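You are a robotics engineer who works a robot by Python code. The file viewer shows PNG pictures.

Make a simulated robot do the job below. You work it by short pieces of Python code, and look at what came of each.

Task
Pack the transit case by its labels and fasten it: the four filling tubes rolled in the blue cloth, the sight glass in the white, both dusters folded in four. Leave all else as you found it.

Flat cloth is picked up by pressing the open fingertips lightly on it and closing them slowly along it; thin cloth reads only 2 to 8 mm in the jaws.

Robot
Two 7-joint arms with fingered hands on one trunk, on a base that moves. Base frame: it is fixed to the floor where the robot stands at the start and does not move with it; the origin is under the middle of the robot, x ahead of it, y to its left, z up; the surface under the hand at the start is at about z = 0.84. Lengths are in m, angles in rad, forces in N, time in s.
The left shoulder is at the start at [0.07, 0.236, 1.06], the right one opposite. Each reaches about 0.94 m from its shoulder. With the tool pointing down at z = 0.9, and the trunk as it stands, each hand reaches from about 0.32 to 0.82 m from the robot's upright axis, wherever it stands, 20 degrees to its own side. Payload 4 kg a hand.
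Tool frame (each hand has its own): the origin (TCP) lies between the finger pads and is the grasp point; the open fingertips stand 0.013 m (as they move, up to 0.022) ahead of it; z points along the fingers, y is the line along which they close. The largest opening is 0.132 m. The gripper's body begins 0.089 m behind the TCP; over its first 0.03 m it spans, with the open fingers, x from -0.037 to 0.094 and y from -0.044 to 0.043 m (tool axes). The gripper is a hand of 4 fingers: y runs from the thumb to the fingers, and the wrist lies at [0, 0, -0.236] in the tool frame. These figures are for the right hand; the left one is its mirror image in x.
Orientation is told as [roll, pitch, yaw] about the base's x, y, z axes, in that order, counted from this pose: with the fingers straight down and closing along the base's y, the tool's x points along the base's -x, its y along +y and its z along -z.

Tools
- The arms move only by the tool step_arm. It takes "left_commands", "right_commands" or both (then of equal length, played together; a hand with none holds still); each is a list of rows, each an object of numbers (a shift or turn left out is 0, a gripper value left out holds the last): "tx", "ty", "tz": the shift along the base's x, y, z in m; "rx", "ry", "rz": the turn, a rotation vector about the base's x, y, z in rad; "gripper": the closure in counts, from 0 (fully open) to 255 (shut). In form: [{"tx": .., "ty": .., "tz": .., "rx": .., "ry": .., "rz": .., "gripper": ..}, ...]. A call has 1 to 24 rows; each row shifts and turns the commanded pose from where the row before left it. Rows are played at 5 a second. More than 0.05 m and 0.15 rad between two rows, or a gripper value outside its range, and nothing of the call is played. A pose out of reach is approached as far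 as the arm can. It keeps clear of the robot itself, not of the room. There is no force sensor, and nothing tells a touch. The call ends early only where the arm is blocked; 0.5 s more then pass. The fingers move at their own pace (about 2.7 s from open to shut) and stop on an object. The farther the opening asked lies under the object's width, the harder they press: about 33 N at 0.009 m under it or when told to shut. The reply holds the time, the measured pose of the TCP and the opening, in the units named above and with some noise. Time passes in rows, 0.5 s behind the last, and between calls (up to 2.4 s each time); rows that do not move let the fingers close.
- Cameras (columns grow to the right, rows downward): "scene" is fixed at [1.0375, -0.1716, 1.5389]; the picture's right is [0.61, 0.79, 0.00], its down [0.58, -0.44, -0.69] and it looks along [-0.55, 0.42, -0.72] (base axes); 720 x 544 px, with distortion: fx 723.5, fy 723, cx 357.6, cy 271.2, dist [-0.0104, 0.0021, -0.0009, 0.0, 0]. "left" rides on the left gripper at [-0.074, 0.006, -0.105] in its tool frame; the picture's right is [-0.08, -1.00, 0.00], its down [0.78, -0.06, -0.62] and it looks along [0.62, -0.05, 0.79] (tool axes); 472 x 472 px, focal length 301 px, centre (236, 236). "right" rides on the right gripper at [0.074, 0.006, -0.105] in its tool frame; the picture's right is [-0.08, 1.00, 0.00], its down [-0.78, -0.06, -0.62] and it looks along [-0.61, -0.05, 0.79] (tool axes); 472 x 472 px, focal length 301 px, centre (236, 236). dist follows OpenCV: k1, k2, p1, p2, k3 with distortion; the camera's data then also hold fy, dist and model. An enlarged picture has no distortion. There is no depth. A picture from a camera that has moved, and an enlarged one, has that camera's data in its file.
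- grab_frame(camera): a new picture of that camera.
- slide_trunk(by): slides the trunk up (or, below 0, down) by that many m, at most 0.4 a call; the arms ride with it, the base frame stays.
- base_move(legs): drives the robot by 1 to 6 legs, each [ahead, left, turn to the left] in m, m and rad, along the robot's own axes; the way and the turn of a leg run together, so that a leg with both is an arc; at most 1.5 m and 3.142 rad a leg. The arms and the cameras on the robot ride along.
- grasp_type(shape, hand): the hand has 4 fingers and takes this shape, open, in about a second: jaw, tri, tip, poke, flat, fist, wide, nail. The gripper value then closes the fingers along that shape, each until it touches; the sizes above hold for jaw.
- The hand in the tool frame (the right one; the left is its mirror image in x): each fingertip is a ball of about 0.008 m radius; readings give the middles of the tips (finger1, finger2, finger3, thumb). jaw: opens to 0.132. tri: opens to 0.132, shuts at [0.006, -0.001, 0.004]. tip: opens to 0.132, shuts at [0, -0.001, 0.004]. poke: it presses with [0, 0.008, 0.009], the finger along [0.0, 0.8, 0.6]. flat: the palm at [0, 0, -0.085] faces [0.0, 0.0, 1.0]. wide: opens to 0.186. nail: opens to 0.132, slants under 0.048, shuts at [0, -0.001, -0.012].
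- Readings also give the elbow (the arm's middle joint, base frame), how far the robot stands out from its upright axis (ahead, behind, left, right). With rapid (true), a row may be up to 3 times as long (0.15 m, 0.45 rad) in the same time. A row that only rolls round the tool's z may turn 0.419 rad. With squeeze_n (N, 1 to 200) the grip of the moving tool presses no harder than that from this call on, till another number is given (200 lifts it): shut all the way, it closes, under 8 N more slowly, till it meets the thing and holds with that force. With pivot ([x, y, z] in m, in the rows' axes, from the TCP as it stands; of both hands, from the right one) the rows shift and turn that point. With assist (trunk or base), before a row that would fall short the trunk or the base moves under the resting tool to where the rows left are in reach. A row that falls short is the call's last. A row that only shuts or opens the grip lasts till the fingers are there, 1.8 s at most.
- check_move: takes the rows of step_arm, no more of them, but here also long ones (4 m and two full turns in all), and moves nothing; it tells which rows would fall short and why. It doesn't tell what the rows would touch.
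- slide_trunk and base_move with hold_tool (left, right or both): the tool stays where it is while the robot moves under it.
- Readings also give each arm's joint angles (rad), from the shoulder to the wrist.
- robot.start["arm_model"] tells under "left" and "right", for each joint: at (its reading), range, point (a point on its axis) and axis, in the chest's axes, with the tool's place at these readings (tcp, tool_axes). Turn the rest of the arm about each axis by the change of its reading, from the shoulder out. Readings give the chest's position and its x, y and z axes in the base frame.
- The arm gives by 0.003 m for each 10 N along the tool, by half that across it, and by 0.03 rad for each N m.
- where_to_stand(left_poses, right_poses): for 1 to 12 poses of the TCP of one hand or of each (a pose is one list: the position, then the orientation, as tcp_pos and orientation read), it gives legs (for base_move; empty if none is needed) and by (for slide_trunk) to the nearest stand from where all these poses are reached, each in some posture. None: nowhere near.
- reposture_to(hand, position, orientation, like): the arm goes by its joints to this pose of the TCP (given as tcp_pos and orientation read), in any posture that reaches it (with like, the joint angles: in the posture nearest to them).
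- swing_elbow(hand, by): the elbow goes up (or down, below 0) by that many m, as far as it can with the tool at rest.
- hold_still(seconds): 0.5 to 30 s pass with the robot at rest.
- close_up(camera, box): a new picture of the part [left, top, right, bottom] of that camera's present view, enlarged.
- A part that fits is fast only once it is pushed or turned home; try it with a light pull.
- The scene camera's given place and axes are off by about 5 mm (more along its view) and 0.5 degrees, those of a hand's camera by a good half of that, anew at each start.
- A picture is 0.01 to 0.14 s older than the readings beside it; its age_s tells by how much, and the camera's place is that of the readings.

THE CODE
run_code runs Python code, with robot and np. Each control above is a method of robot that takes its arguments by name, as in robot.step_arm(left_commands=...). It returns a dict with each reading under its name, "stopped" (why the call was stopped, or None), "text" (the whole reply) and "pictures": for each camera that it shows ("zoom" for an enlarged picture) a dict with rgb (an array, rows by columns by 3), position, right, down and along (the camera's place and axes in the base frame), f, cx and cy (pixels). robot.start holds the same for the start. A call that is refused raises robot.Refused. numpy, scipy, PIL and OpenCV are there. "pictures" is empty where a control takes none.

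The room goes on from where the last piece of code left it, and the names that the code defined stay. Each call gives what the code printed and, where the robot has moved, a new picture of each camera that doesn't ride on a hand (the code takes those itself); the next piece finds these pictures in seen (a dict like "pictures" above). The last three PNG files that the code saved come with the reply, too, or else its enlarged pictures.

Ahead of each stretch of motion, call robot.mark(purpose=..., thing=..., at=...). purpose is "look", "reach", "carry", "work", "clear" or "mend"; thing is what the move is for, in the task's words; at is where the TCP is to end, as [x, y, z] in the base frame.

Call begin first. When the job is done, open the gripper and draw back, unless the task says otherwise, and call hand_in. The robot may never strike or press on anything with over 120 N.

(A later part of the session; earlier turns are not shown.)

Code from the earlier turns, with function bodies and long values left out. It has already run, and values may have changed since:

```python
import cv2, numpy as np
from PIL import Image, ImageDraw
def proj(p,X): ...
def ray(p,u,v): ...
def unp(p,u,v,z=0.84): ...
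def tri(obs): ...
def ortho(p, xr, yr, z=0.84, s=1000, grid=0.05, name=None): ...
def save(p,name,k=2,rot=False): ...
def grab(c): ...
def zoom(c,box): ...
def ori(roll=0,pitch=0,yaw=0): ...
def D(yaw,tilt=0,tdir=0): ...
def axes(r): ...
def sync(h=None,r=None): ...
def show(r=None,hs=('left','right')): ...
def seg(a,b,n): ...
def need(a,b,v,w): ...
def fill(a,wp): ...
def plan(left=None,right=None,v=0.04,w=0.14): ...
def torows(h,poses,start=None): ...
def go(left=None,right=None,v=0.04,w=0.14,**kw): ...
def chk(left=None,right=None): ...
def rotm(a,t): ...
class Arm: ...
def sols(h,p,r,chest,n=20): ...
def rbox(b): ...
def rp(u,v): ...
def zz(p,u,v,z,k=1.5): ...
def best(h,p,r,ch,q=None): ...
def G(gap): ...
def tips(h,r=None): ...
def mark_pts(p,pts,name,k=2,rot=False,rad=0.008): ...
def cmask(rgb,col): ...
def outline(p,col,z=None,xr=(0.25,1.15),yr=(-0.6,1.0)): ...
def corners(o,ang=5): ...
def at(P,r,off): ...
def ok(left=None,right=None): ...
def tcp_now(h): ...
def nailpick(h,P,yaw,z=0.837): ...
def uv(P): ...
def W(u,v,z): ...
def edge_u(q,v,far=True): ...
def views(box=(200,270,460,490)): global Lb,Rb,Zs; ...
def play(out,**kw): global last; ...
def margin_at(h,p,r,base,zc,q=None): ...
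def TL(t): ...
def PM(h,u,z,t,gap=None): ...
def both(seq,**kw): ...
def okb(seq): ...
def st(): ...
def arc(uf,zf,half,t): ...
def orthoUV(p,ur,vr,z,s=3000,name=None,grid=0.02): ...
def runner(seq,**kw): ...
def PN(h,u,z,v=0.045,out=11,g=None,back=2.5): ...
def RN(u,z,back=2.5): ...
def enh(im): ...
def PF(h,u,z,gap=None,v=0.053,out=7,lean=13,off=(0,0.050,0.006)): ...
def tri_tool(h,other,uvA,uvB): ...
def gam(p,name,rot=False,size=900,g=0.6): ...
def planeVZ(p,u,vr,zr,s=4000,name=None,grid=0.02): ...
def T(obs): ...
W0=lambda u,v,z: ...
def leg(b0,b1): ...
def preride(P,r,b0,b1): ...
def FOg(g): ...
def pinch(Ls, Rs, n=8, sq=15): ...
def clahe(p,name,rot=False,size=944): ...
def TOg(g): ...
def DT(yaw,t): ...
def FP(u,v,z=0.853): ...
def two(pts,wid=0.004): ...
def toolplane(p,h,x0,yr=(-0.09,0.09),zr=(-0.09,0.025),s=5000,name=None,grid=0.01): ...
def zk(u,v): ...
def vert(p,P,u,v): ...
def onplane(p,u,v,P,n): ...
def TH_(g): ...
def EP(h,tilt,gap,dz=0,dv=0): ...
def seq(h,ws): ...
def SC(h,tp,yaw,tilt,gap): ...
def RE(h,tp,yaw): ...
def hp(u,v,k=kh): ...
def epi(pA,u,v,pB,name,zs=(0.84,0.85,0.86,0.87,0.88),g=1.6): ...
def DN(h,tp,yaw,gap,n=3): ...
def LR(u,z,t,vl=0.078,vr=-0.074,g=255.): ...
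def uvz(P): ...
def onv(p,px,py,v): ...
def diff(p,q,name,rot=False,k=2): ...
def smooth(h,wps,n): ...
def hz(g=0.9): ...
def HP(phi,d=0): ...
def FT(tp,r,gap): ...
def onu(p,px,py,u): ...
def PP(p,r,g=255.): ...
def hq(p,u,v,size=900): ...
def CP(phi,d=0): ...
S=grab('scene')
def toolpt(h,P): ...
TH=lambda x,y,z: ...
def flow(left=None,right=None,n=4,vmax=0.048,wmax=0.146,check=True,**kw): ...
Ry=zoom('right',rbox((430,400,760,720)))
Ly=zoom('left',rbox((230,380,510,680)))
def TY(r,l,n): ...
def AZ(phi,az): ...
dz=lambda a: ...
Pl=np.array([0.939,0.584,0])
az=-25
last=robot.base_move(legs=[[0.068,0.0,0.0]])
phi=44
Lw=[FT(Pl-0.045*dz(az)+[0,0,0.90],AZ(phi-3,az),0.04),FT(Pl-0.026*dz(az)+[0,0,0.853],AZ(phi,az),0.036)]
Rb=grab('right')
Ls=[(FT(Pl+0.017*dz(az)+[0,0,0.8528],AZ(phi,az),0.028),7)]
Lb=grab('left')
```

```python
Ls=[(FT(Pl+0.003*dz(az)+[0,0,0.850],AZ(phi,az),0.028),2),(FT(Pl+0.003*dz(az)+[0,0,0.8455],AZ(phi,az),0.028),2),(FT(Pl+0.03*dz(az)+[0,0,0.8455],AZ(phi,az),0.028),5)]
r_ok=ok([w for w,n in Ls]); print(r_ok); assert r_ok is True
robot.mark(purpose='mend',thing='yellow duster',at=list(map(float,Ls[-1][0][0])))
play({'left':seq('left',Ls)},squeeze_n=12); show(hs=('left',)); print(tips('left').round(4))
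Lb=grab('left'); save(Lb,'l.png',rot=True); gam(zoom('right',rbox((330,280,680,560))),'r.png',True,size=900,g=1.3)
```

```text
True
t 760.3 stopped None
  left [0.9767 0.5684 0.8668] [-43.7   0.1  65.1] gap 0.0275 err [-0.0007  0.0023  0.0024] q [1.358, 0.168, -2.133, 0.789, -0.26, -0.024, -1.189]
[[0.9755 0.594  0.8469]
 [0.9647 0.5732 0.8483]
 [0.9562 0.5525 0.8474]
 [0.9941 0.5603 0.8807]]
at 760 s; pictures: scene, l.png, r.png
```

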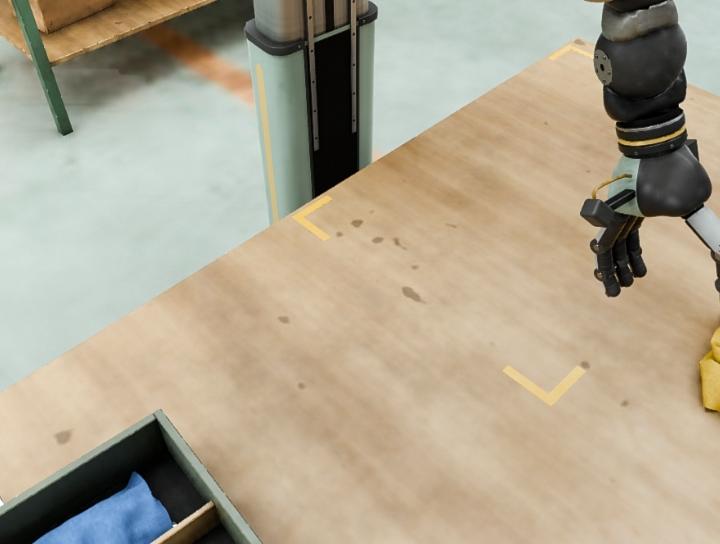

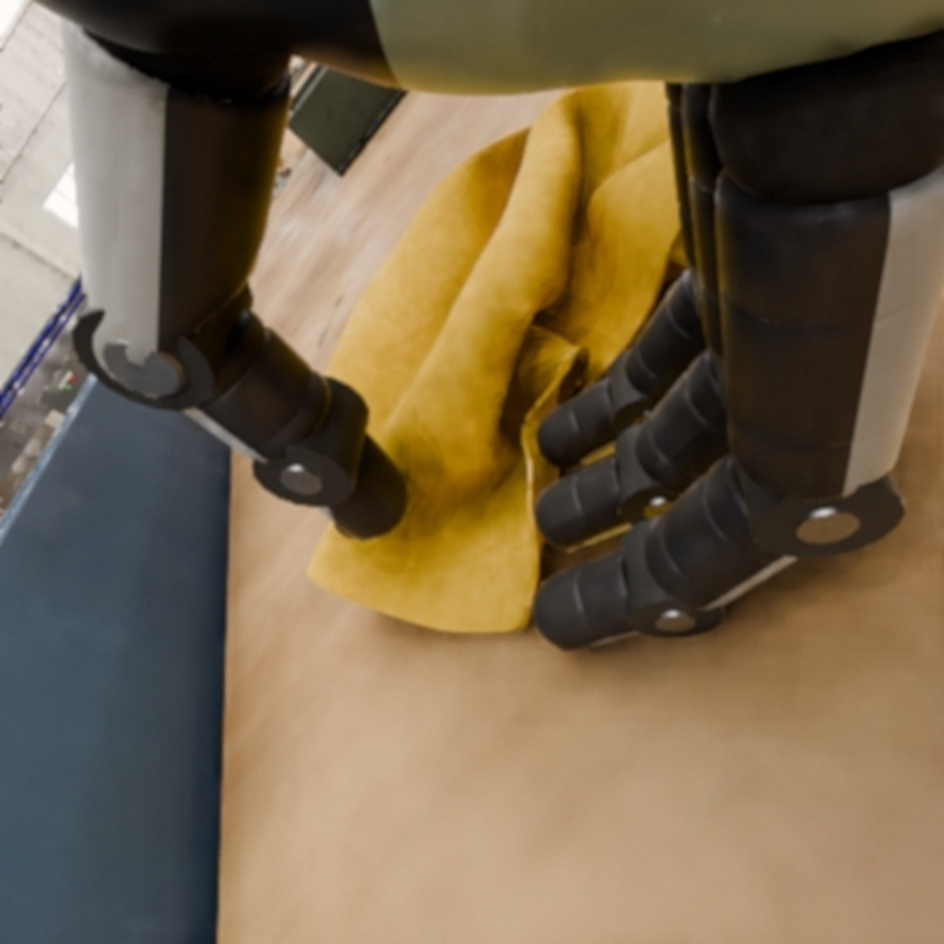

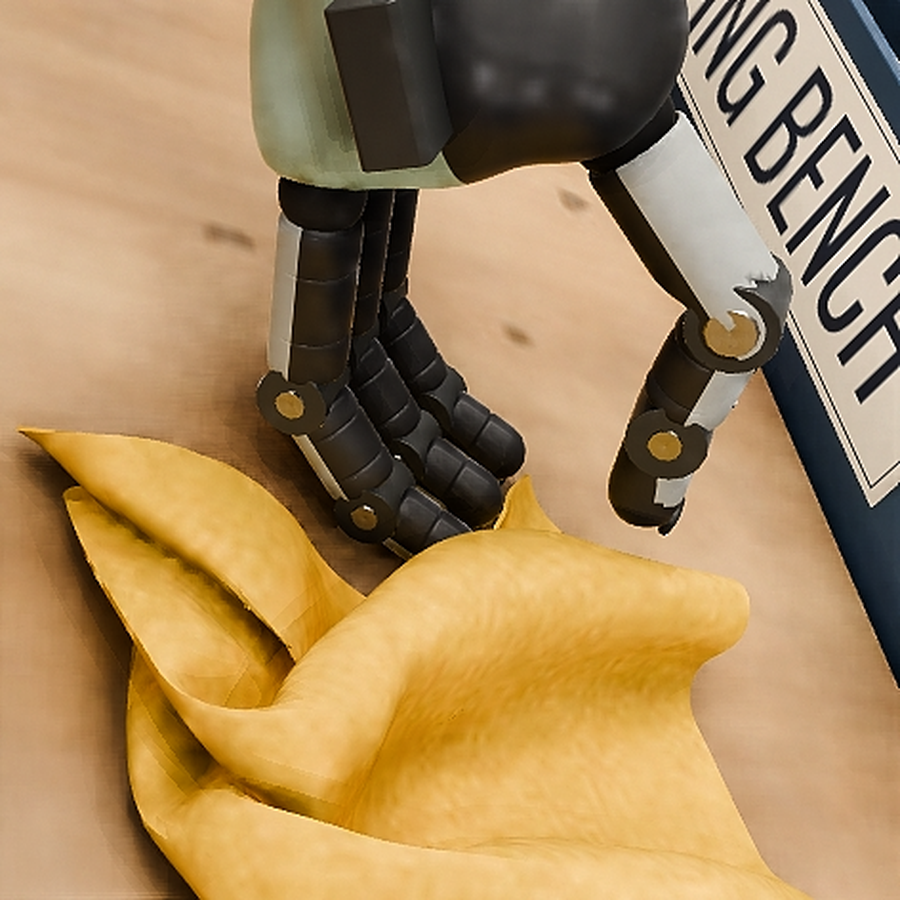

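```python
Rz=zoom('right',rbox((330,280,680,560)))
for r_,l_ in (((445,545),(500,440)),((530,478),(528,628)),((745,598),(308,573)),((560,560),(430,470)),((400,575),(540,310))):
    X,e=tri([(Rz,*hq(Rz,*r_)),(Lb,*rp(*l_))]); print(X.round(4),np.round(e,4),toolpt('left',X).round(4))
print(Lb['position'],Rz['position'])
```

```text
[0.9607 0.5468 0.8546] [0.0081 0.0081] [0.0263 0.0123 0.0051]
[0.9866 0.5862 0.8463] [0.0001 0.0001] [-0.0204  0.0131  0.0158]
[1.0302 0.5424 0.8694] [0.0002 0.0002] [ 0.0011 -0.0448  0.0392]
[0.9827 0.5438 0.8633] [0.0035 0.0035] [ 0.0198 -0.009   0.0134]
[0.9365 0.5233 0.8622] [0.0032 0.0032] [ 0.0578  0.0159 -0.0088]
[0.9386 0.6677 0.9386] [0.7894 0.306  1.0899]
at 760 s; pictures: 1238_zoom.png
```

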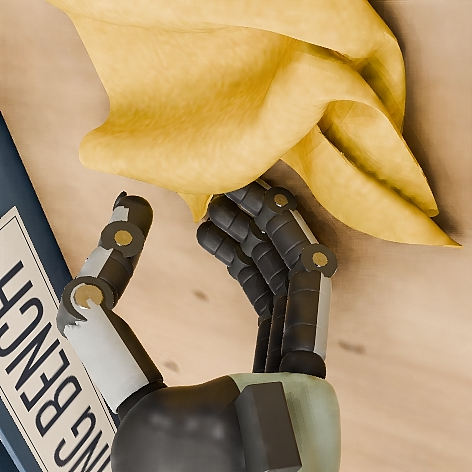

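```python
im=Image.fromarray(np.clip((Ly['rgb'][::-1,::-1]/255.)**1.5*255,0,255).astype(np.uint8)); k=1000/im.width; im=np.array(im.resize((1000,int(im.height*k)),Image.LANCZOS)); Hh,Ww=Ly['rgb'].shape[:2]
for q_ in ((340,542),(440,578),(560,610),(700,612)):
    row=[]
    for z in (0.86,0.87,0.88,0.89):
        X=unp(Ry,*hq(Ry,*q_,1000),z); p=proj(Ly,X); c=(int((Ww-p[0])*k),int((Hh-p[1])*k)); cv2.circle(im,c,4,(255,0,0),-1); cv2.putText(im,'%.2f'%z,(c[0]+5,c[1]),0,0.45,(0,0,255),1); row.append(X[:2].round(3).tolist())
    print(q_,row)
Image.fromarray(im).save('l.png')
Rb=grab('right'); ortho(Rb,(0.82,1.08),(0.38,0.62),0.872,3400,0.02,'o.png')
```

```text
(340, 542) [[0.897, 0.461], [0.89, 0.454], [0.882, 0.447], [0.875, 0.44]]
(440, 578) [[0.919, 0.458], [0.91, 0.451], [0.902, 0.444], [0.893, 0.438]]
(560, 610) [[0.946, 0.457], [0.936, 0.45], [0.926, 0.443], [0.917, 0.437]]
(700, 612) [[0.982, 0.463], [0.971, 0.456], [0.96, 0.449], [0.949, 0.442]]
at 760 s; pictures: l.png, o.png
```

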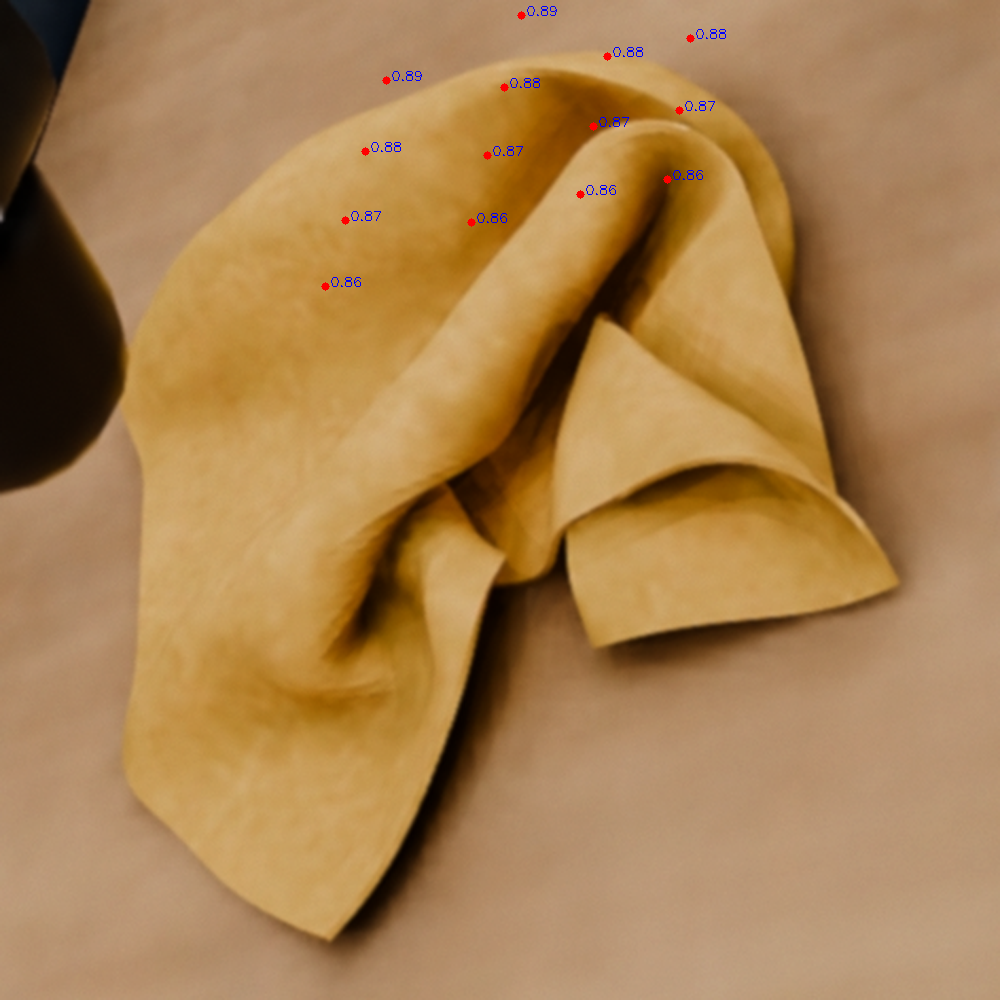

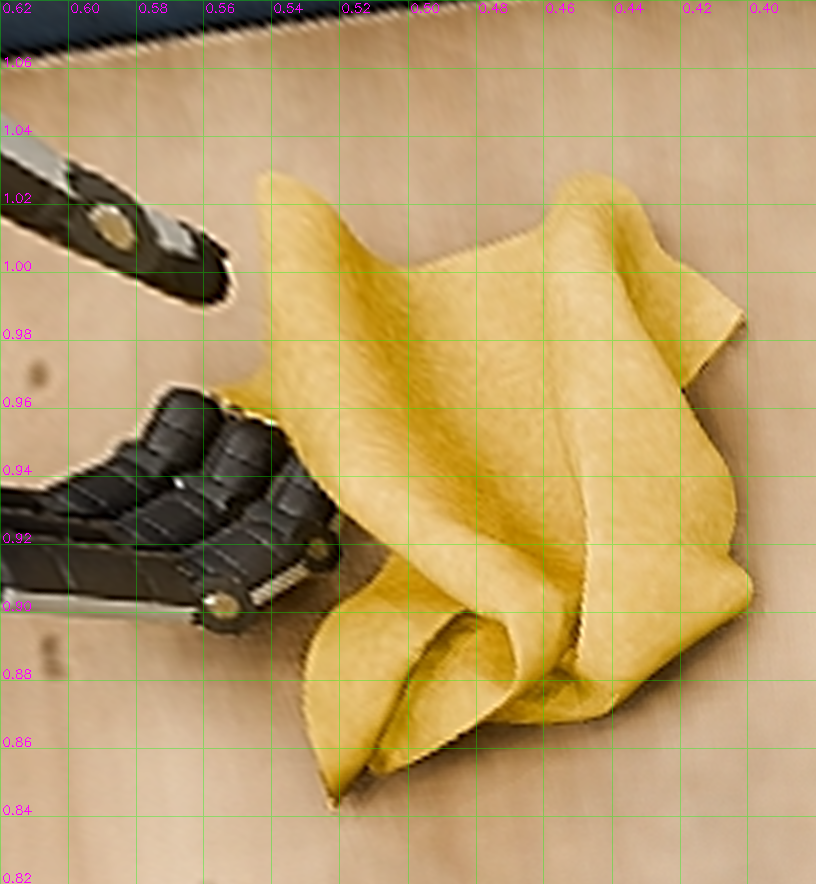

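```python
for P in ((0.6,0.35,1.1),(0.6,0.35,0.9),(0.7,0.4,1.1),(0.7,0.4,0.9),(0.55,0.45,1.15),(0.55,0.25,1.15),(0.7,0.25,1.15)): print(P,proj(S,np.array(P)).round(0))
rq=D(180,28,0)
Lw=[FT(Pl-0.015*dz(az)+[0,0.004,0.856],AZ(phi,az),0.034),(np.array([0.86,0.64,0.94]),AZ(38,-30),G(0.04)),(np.array([0.76,0.68,0.98]),AZ(30,-35),G(0.045))]
Rw=[(np.array([0.875,0.40,0.98]),D(135,28,0),G(0.07)),PP((0.925,0.441,0.91),rq,G(0.056)),PP((0.936,0.442,0.888),rq,G(0.056))]
print(ok(None,Rw+[PP((0.938,0.442,0.865),rq,G(0.05))]))
robot.mark(purpose='reach',thing='yellow duster',at=[0.938,0.442,0.868])
flow(Lw,Rw,n=12); show(); print(tips('right').round(4))
Rb=grab('right'); save(Rb,'r.png',rot=True); Lb=grab('left'); save(Lb,'l.png',rot=True)
```

```text
(0.6, 0.35, 1.1) [496. 105.]
(0.6, 0.35, 0.9) [475. 239.]
(0.7, 0.4, 1.1) [600. 132.]
(0.7, 0.4, 0.9) [561. 267.]
(0.55, 0.45, 1.15) [535.  16.]
(0.55, 0.25, 1.15) [397.  74.]
(0.7, 0.25, 1.15) [504. 146.]
True
t 765.2 stopped None
  left [0.759  0.6827 0.9803] [-30.   -0.1  55.1] gap 0.0442 err [-0.001   0.0027  0.0003] q [1.815, 0.831, -2.162, 1.892, -0.644, -0.169, -1.216]
  right [0.9341 0.4429 0.893 ] [ -0.3  28.1 179.9] gap 0.0559 err [-0.      0.0009  0.0015] q [1.503, 0.026, -2.14, 0.829, -0.789, -0.079, -2.18]
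[[0.9573 0.407  0.899 ]
 [0.9361 0.4067 0.8887]
 [0.9165 0.4072 0.878 ]
 [0.9357 0.4807 0.8899]]
at 765 s; pictures: scene, r.png, l.png
```

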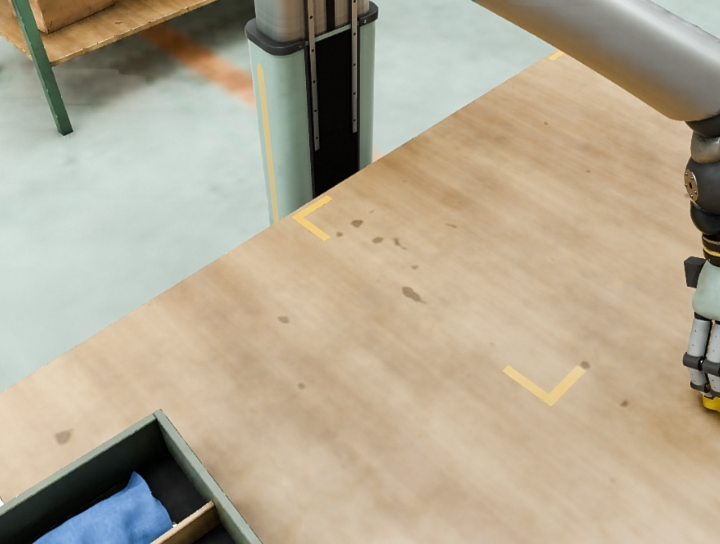

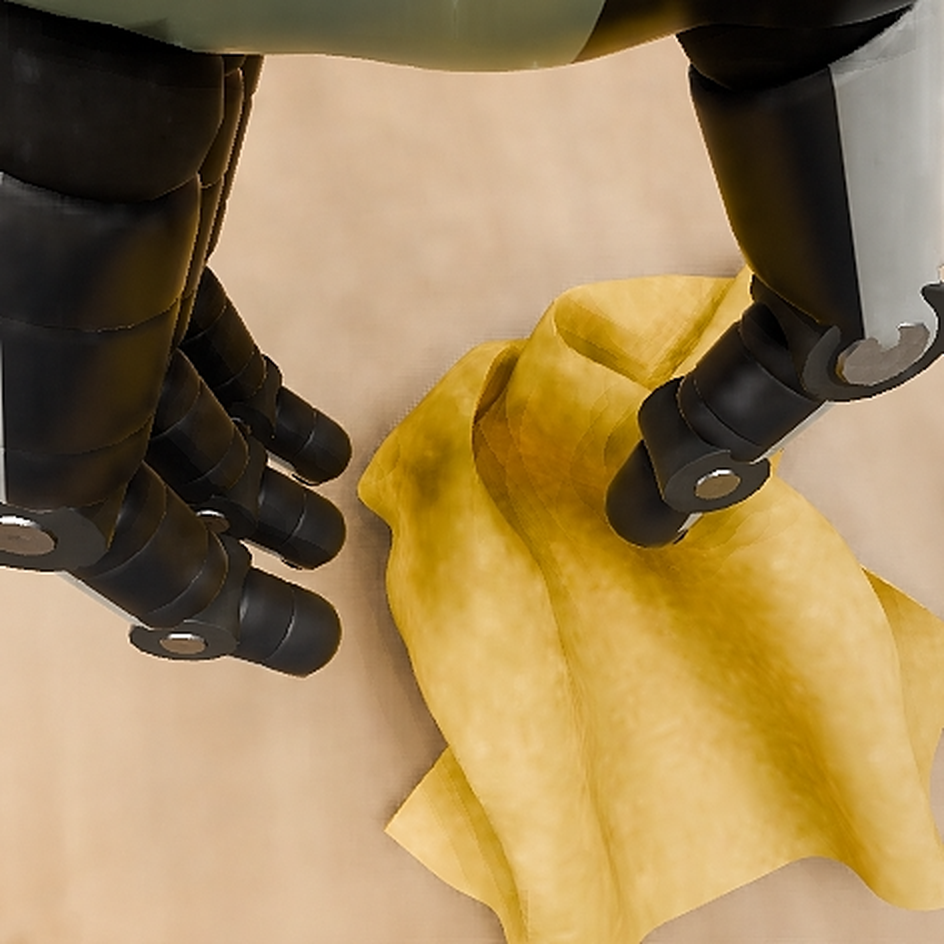

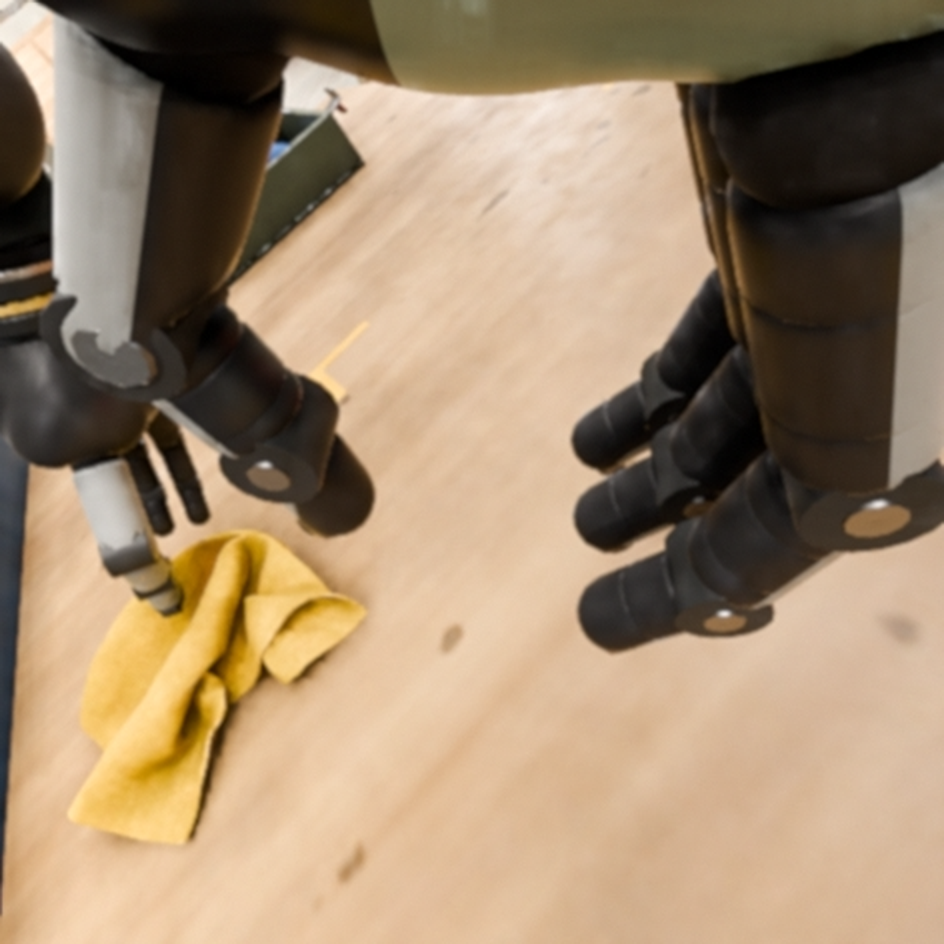

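```python
S=grab('scene'); Image.fromarray(S['rgb']).save('s.png')
Rb=grab('right'); save(Rb,'r.png',rot=True); Lb=grab('left'); save(Lb,'l.png',rot=True)
```

```text
at 765 s; pictures: s.png, r.png, l.png
```

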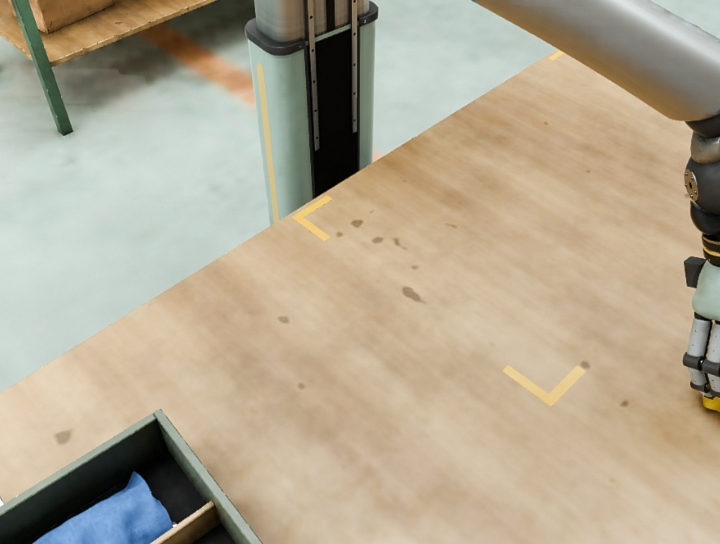

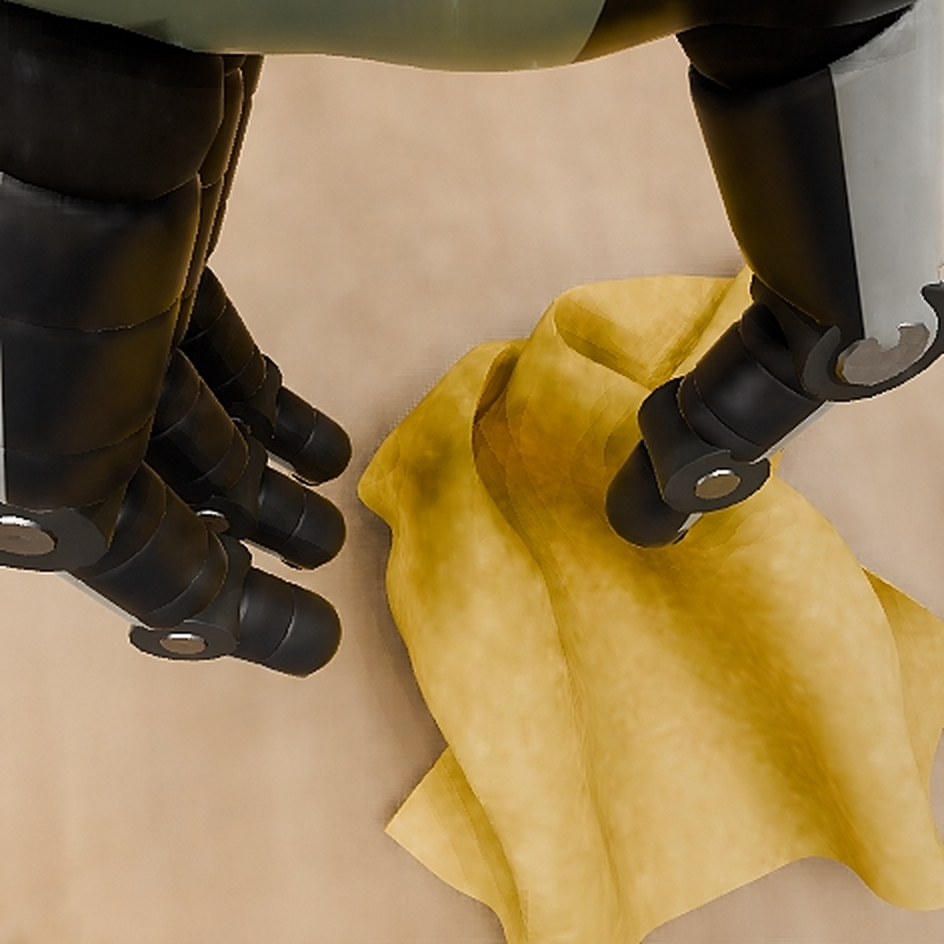

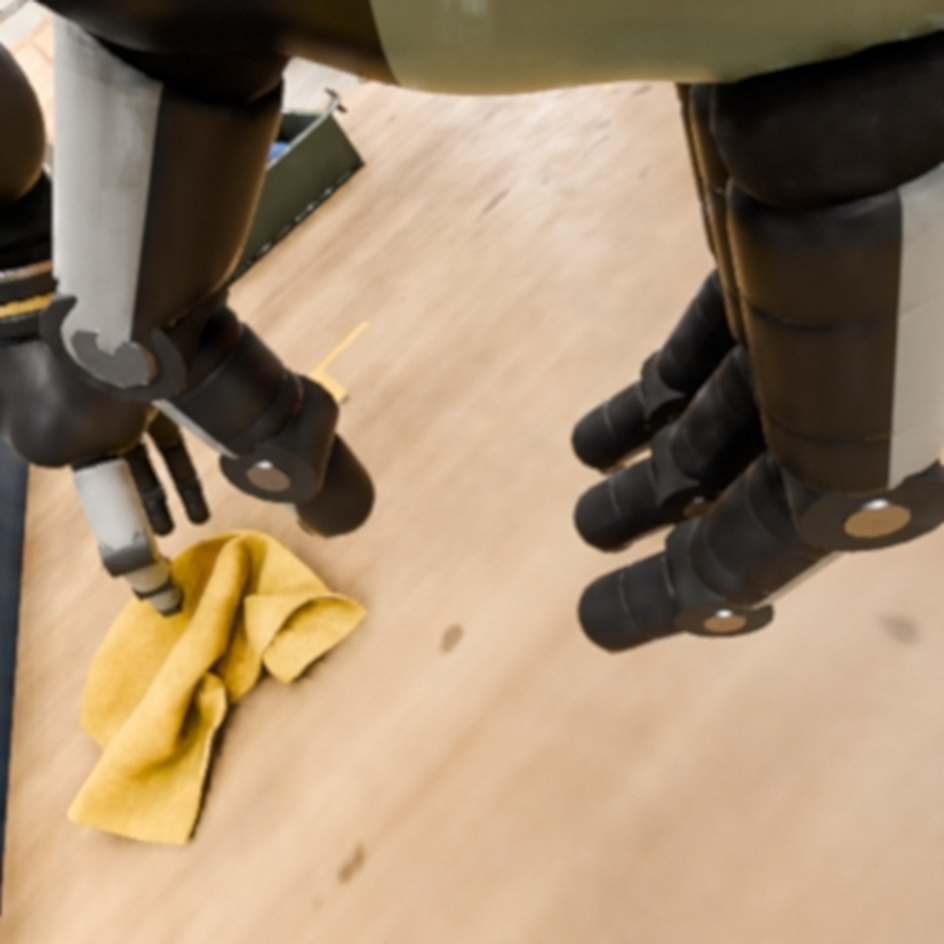

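```python
robot.mark(purpose='reach',thing='yellow duster',at=[0.936,0.442,0.868])
p=PP((0.938,0.442,0.865),rq)
flow(None,[(p[0],rq,G(0.052))],n=3)
pinch(None,(p[0],rq),n=5,sq=12)
show(hs=('right',))
Zs=zoom('scene',(560,280,720,440))
Rb=grab('right'); save(Rb,'r.png',rot=True); Lb=grab('left'); save(Lb,'l.png',rot=True)
```

```text
t 769.3 stopped None
  right [0.9358 0.4429 0.8706] [ -0.4  28.2 179.9] gap 0.0 err [-0.0003  0.0009  0.0021] q [1.452, -0.002, -2.159, 0.75, -0.754, -0.065, -2.201]
at 770 s; pictures: scene, r.png, l.png
```

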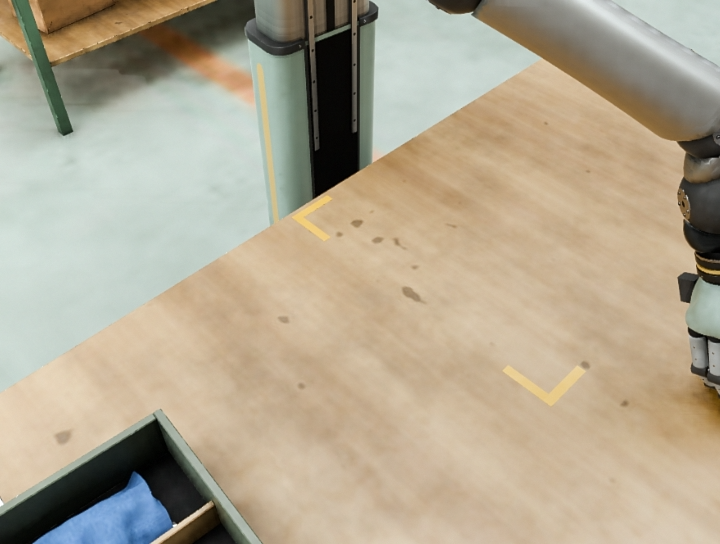

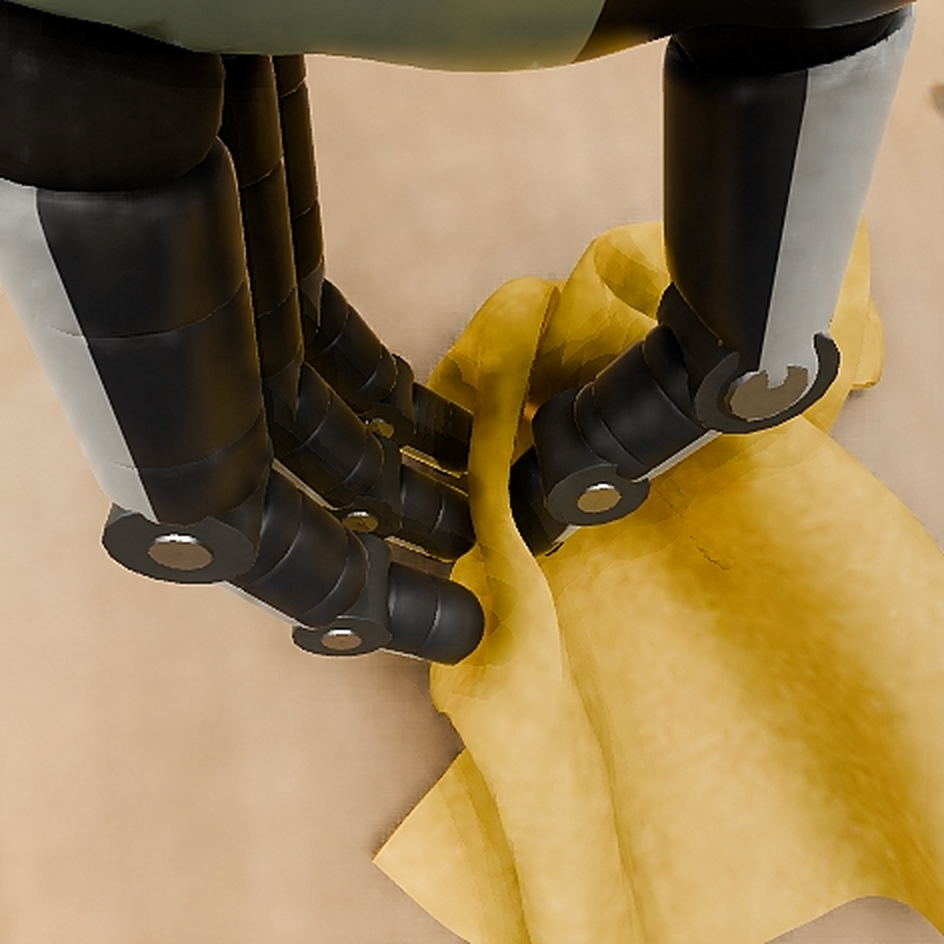

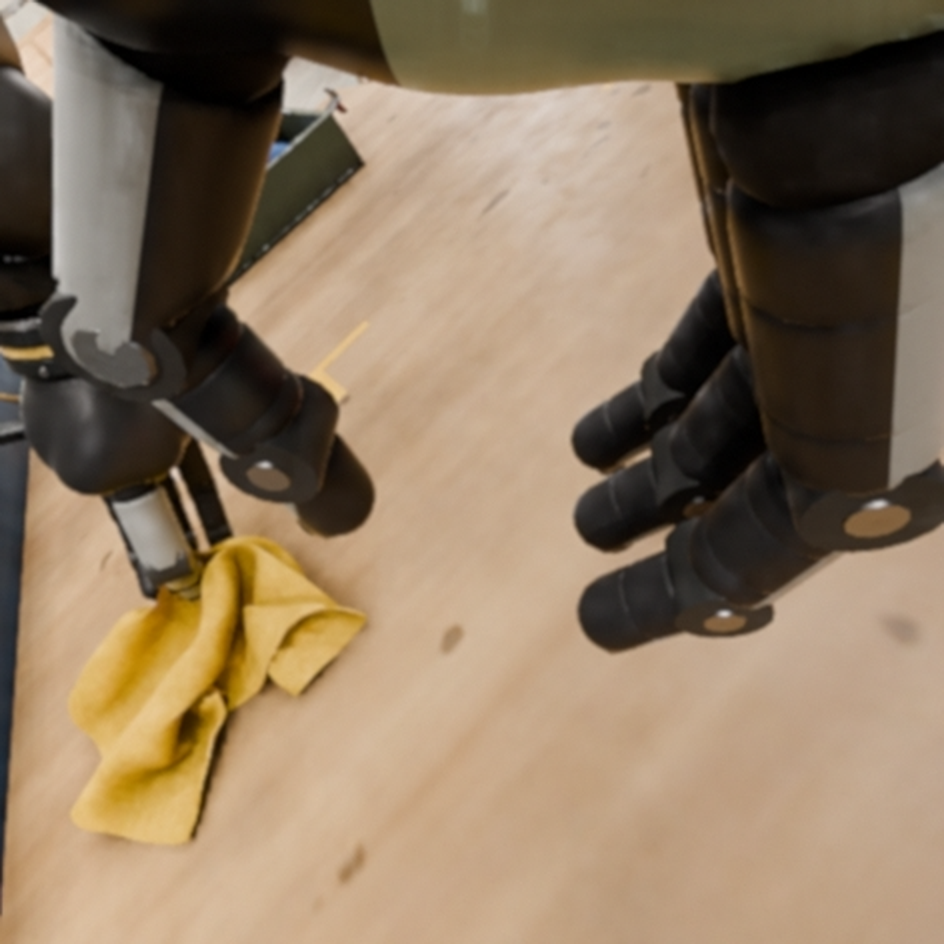

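```python
for P in [(0.68,0.30,1.10),(0.68,0.30,0.88),(0.66,0.36,1.10),(0.66,0.36,0.88),(0.66,0.40,1.10)]:
    print(P,proj(S,P).round(0))
rh=D(180,20,0)
wps=[PP((0.925,0.442,0.95),rq),PP((0.85,0.42,1.06),rq),PP((0.67,0.34,1.10),rh)]
print(ok(None,wps))
robot.mark(purpose='carry',thing='yellow duster',at=[0.67,0.34,1.10])
flow(None,wps,n=12)
show(hs=('right',))
Zs=zoom('scene',(400,40,720,360)); save(Zs,'z.png',k=1.5)
Rb=grab('right'); save(Rb,'r.png',rot=True); Lb=grab('left'); save(Lb,'l.png',rot=True)
```

```text
(0.68, 0.3, 1.1) [518. 159.]
(0.68, 0.3, 0.88) [489. 305.]
(0.66, 0.36, 1.1) [545. 128.]
(0.66, 0.36, 0.88) [512. 274.]
(0.66, 0.4, 1.1) [571. 114.]
True
t 774.7 stopped None
  right [0.6666 0.339  1.1044] [ -0.1  20.  179.9] gap 0.0 err [-0.002  -0.001   0.0006] q [2.114, 0.66, -1.967, 2.213, -1.265, -0.042, -1.602]
at 776 s; pictures: scene, z.png, r.png, l.png
```

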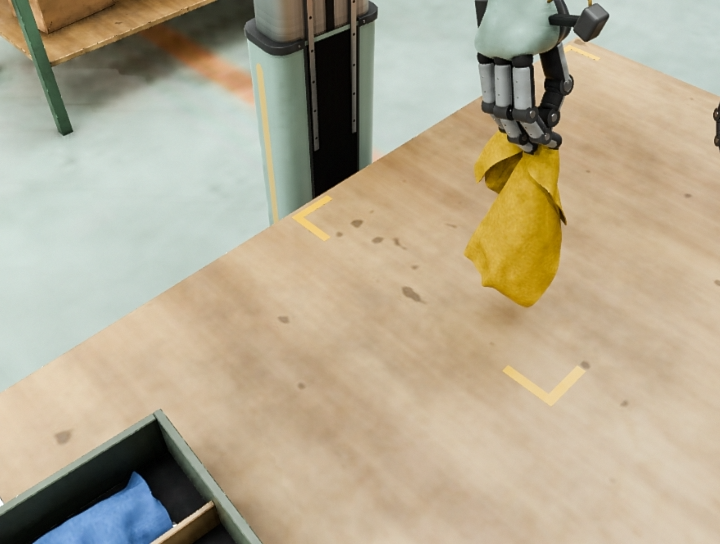

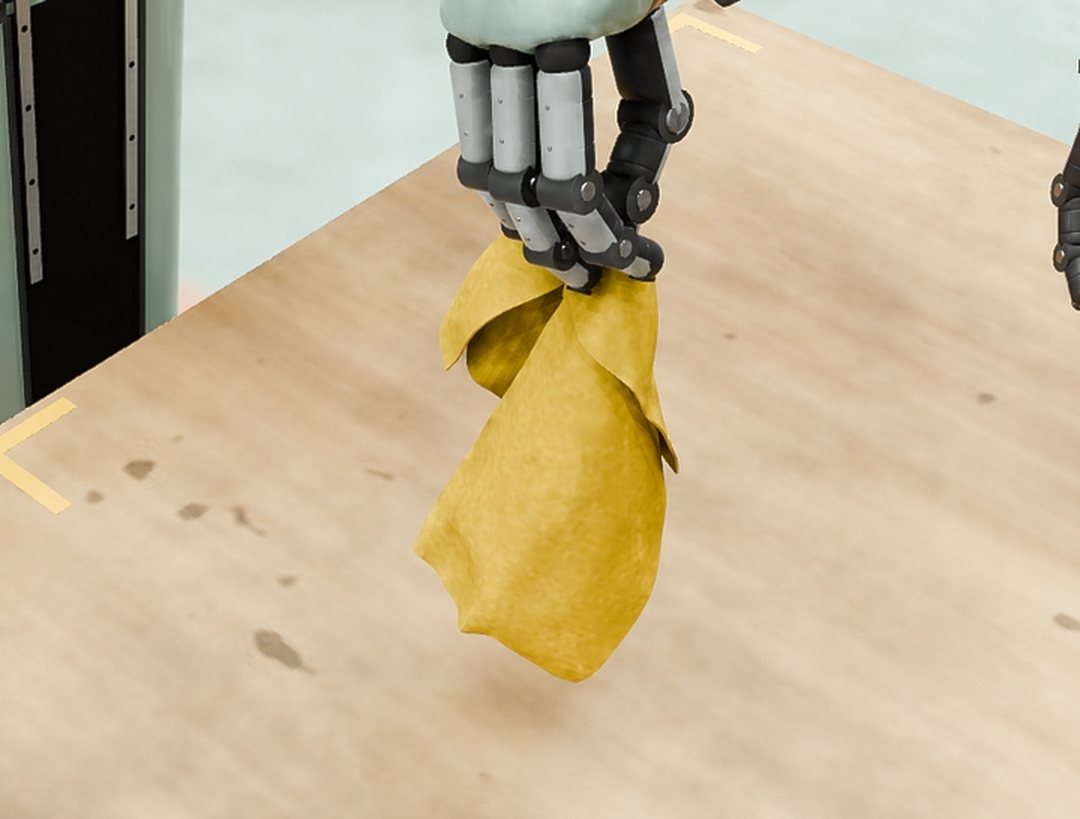

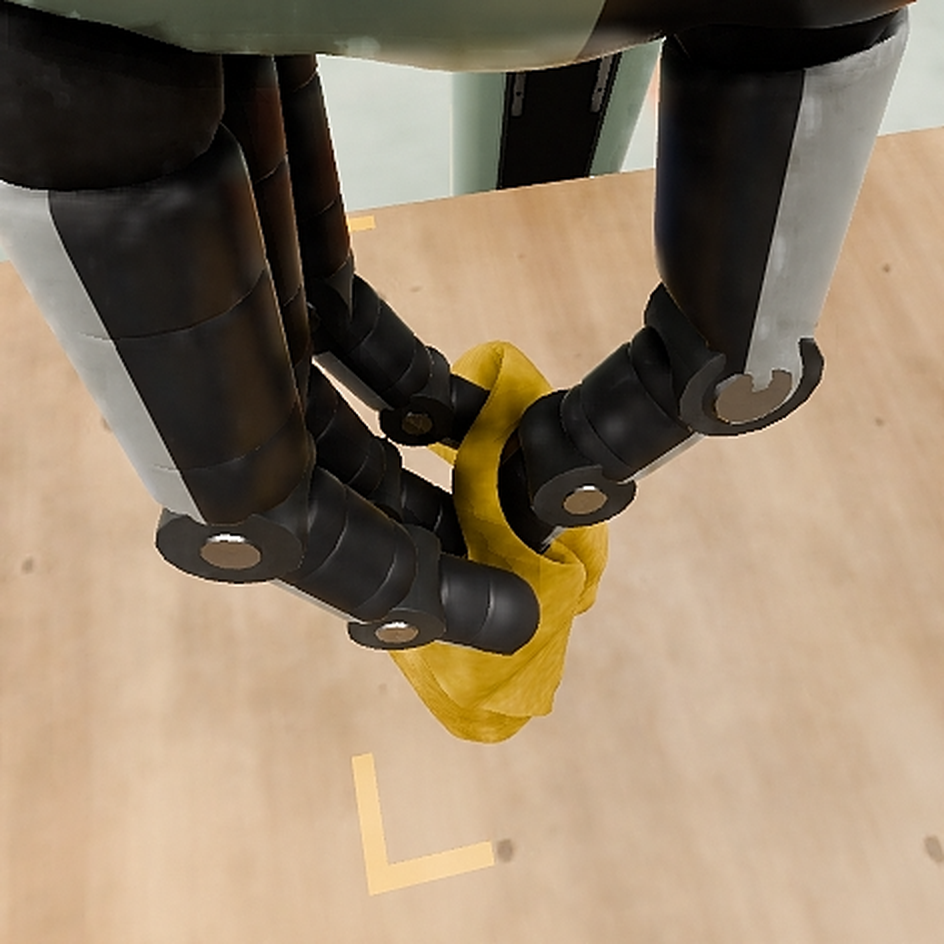

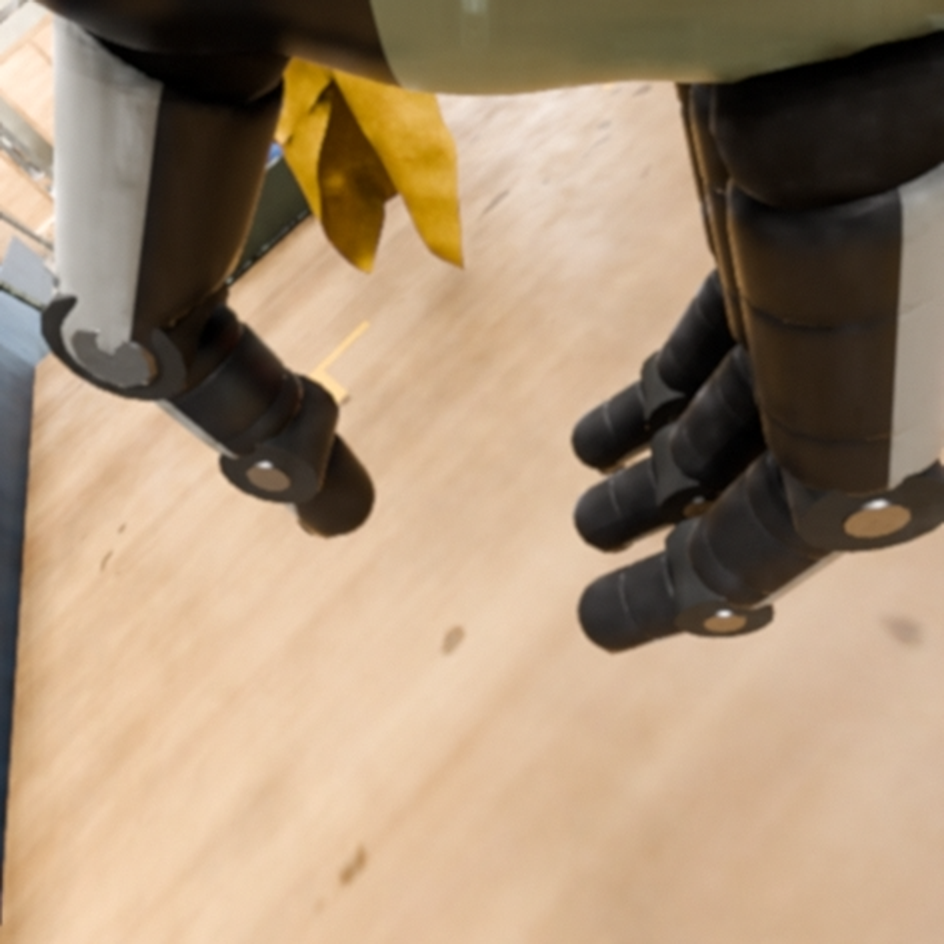

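```python
Zs=zoom('scene',(430,115,630,315)); save(Zs,'z.png',k=1.5); print(Zs['rgb'].shape)
Lz=zoom('left',(212,300,372,460)); save(Lz,'l.png',k=2,rot=True); print(Lz['rgb'].shape)
Rz=zoom('right',(130,80,330,280)); save(Rz,'r.png',k=2,rot=True)
```

```text
(546, 720, 3)
(472, 472, 3)
at 777 s; pictures: z.png, l.png, r.png
```

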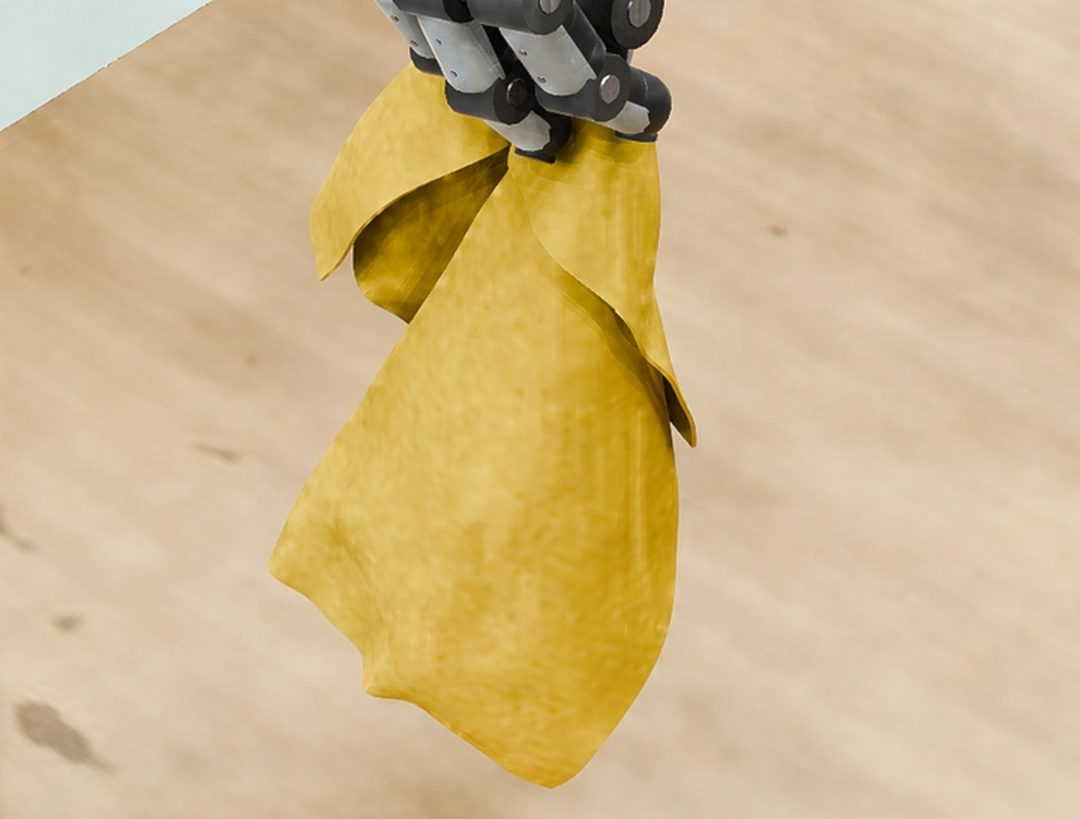

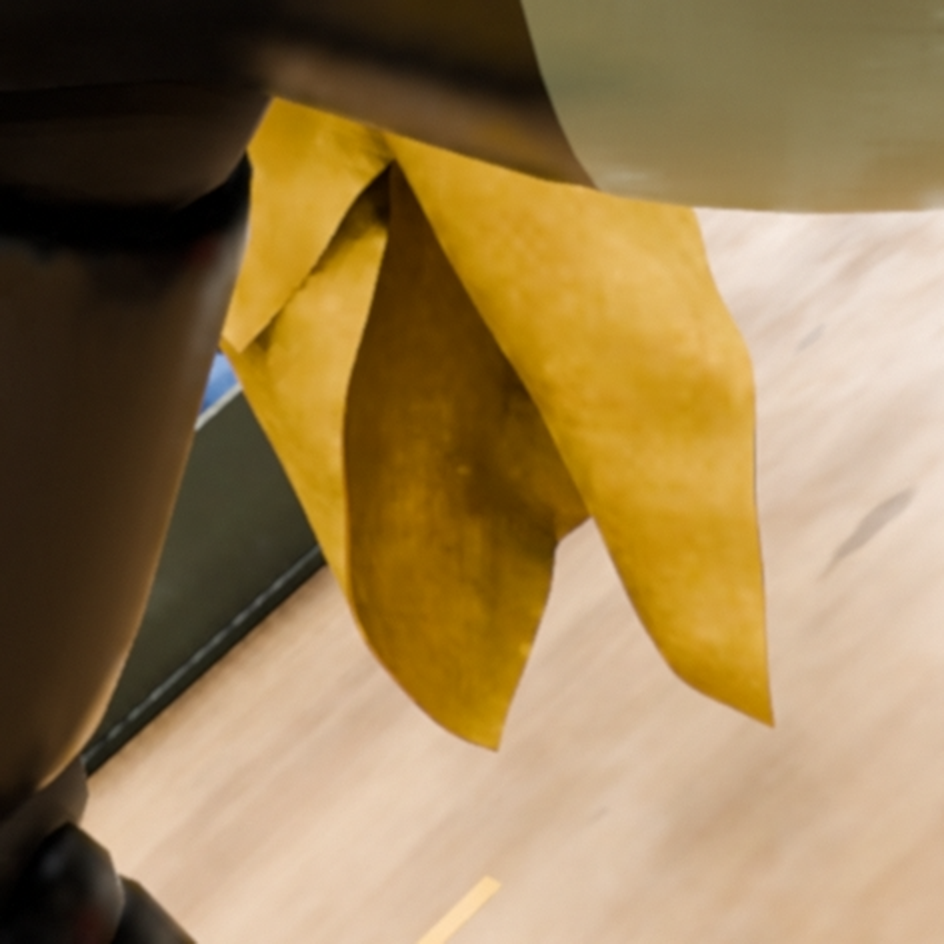

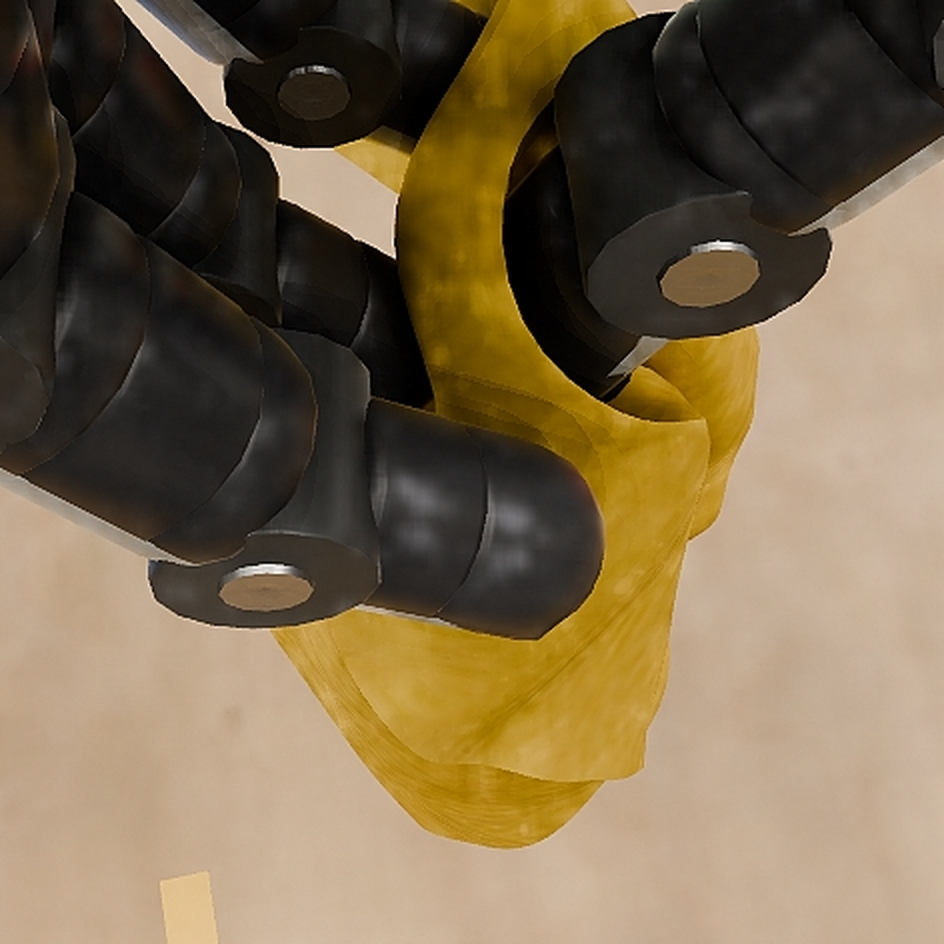

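```python
def s_(u,v): return (Zs,u/1.5,v/1.5)
def l_(u,v): return (Lz,)+rp(u,v)
def r_(u,v): return (Rz,)+rp(u,v)
print('b'); Pb=T([s_(550,788),l_(498,750)])
print('a'); Pa=T([s_(694,445),l_(240,350)]); T([s_(694,445),r_(640,772)]);T([s_(694,445),l_(222,340)])
print('c'); Pc=T([l_(773,725),r_(712,530)]); T([l_(773,725),r_(755,340)])
print('k'); T([s_(368,690),l_(556,540)]); 
print('c2'); T([l_(675,675),r_(712,530)]); T([l_(752,365),r_(755,340)]); T([l_(752,365),s_(355,260)])
for P in [Pb,Pa,Pc]:
    print(P.round(3),(proj(Zs,P)*1.5).round(0),((472-proj(Lz,P))*2).round(0),((472-proj(Rz,P))*2).round(0))
print(Lz['position'],Rz['position'])
```

```text
b
[0.7197 0.3311 0.8909] [ 0.3706 -0.6718] [0.0001 0.0001]
a
[0.7132 0.3666 1.0001] [ 0.3685 -0.6358] [0.0003 0.0003]
[0.7159 0.3652 1.0031] [ 0.3711 -0.6375] [0.0019 0.0019]
[0.7147 0.3639 1.0029] [ 0.3696 -0.6387] [0.0001 0.0001]
c
[0.6738 0.4081 0.8845] [ 0.3347 -0.5897] [0.0001 0.0001]
[0.6537 0.4188 0.894 ] [ 0.3161 -0.5766] [0.0226 0.0226]
k
[0.6718 0.3017 0.9105] [ 0.3193 -0.695 ] [0. 0.]
c2
[0.6801 0.4026 0.9061] [ 0.3402 -0.596 ] [0.0045 0.0045]
[0.6398 0.4089 0.9461] [ 0.301  -0.5847] [0.002 0.002]
[0.6033 0.3739 0.9542] [ 0.2604 -0.6148] [0.0303 0.0303]
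[0.72  0.331 0.891] [550. 788.] [498. 750.] [402. 763.]
[0.713 0.367 1.   ] [695. 446.] [240. 349.] [634. 740.]
[0.674 0.408 0.885] [609. 597.] [773. 725.] [712. 530.]
[0.7545 0.7766 1.0683] [0.7014 0.3321 1.228 ]
at 777 s; pictures: none, as the robot has not moved
```

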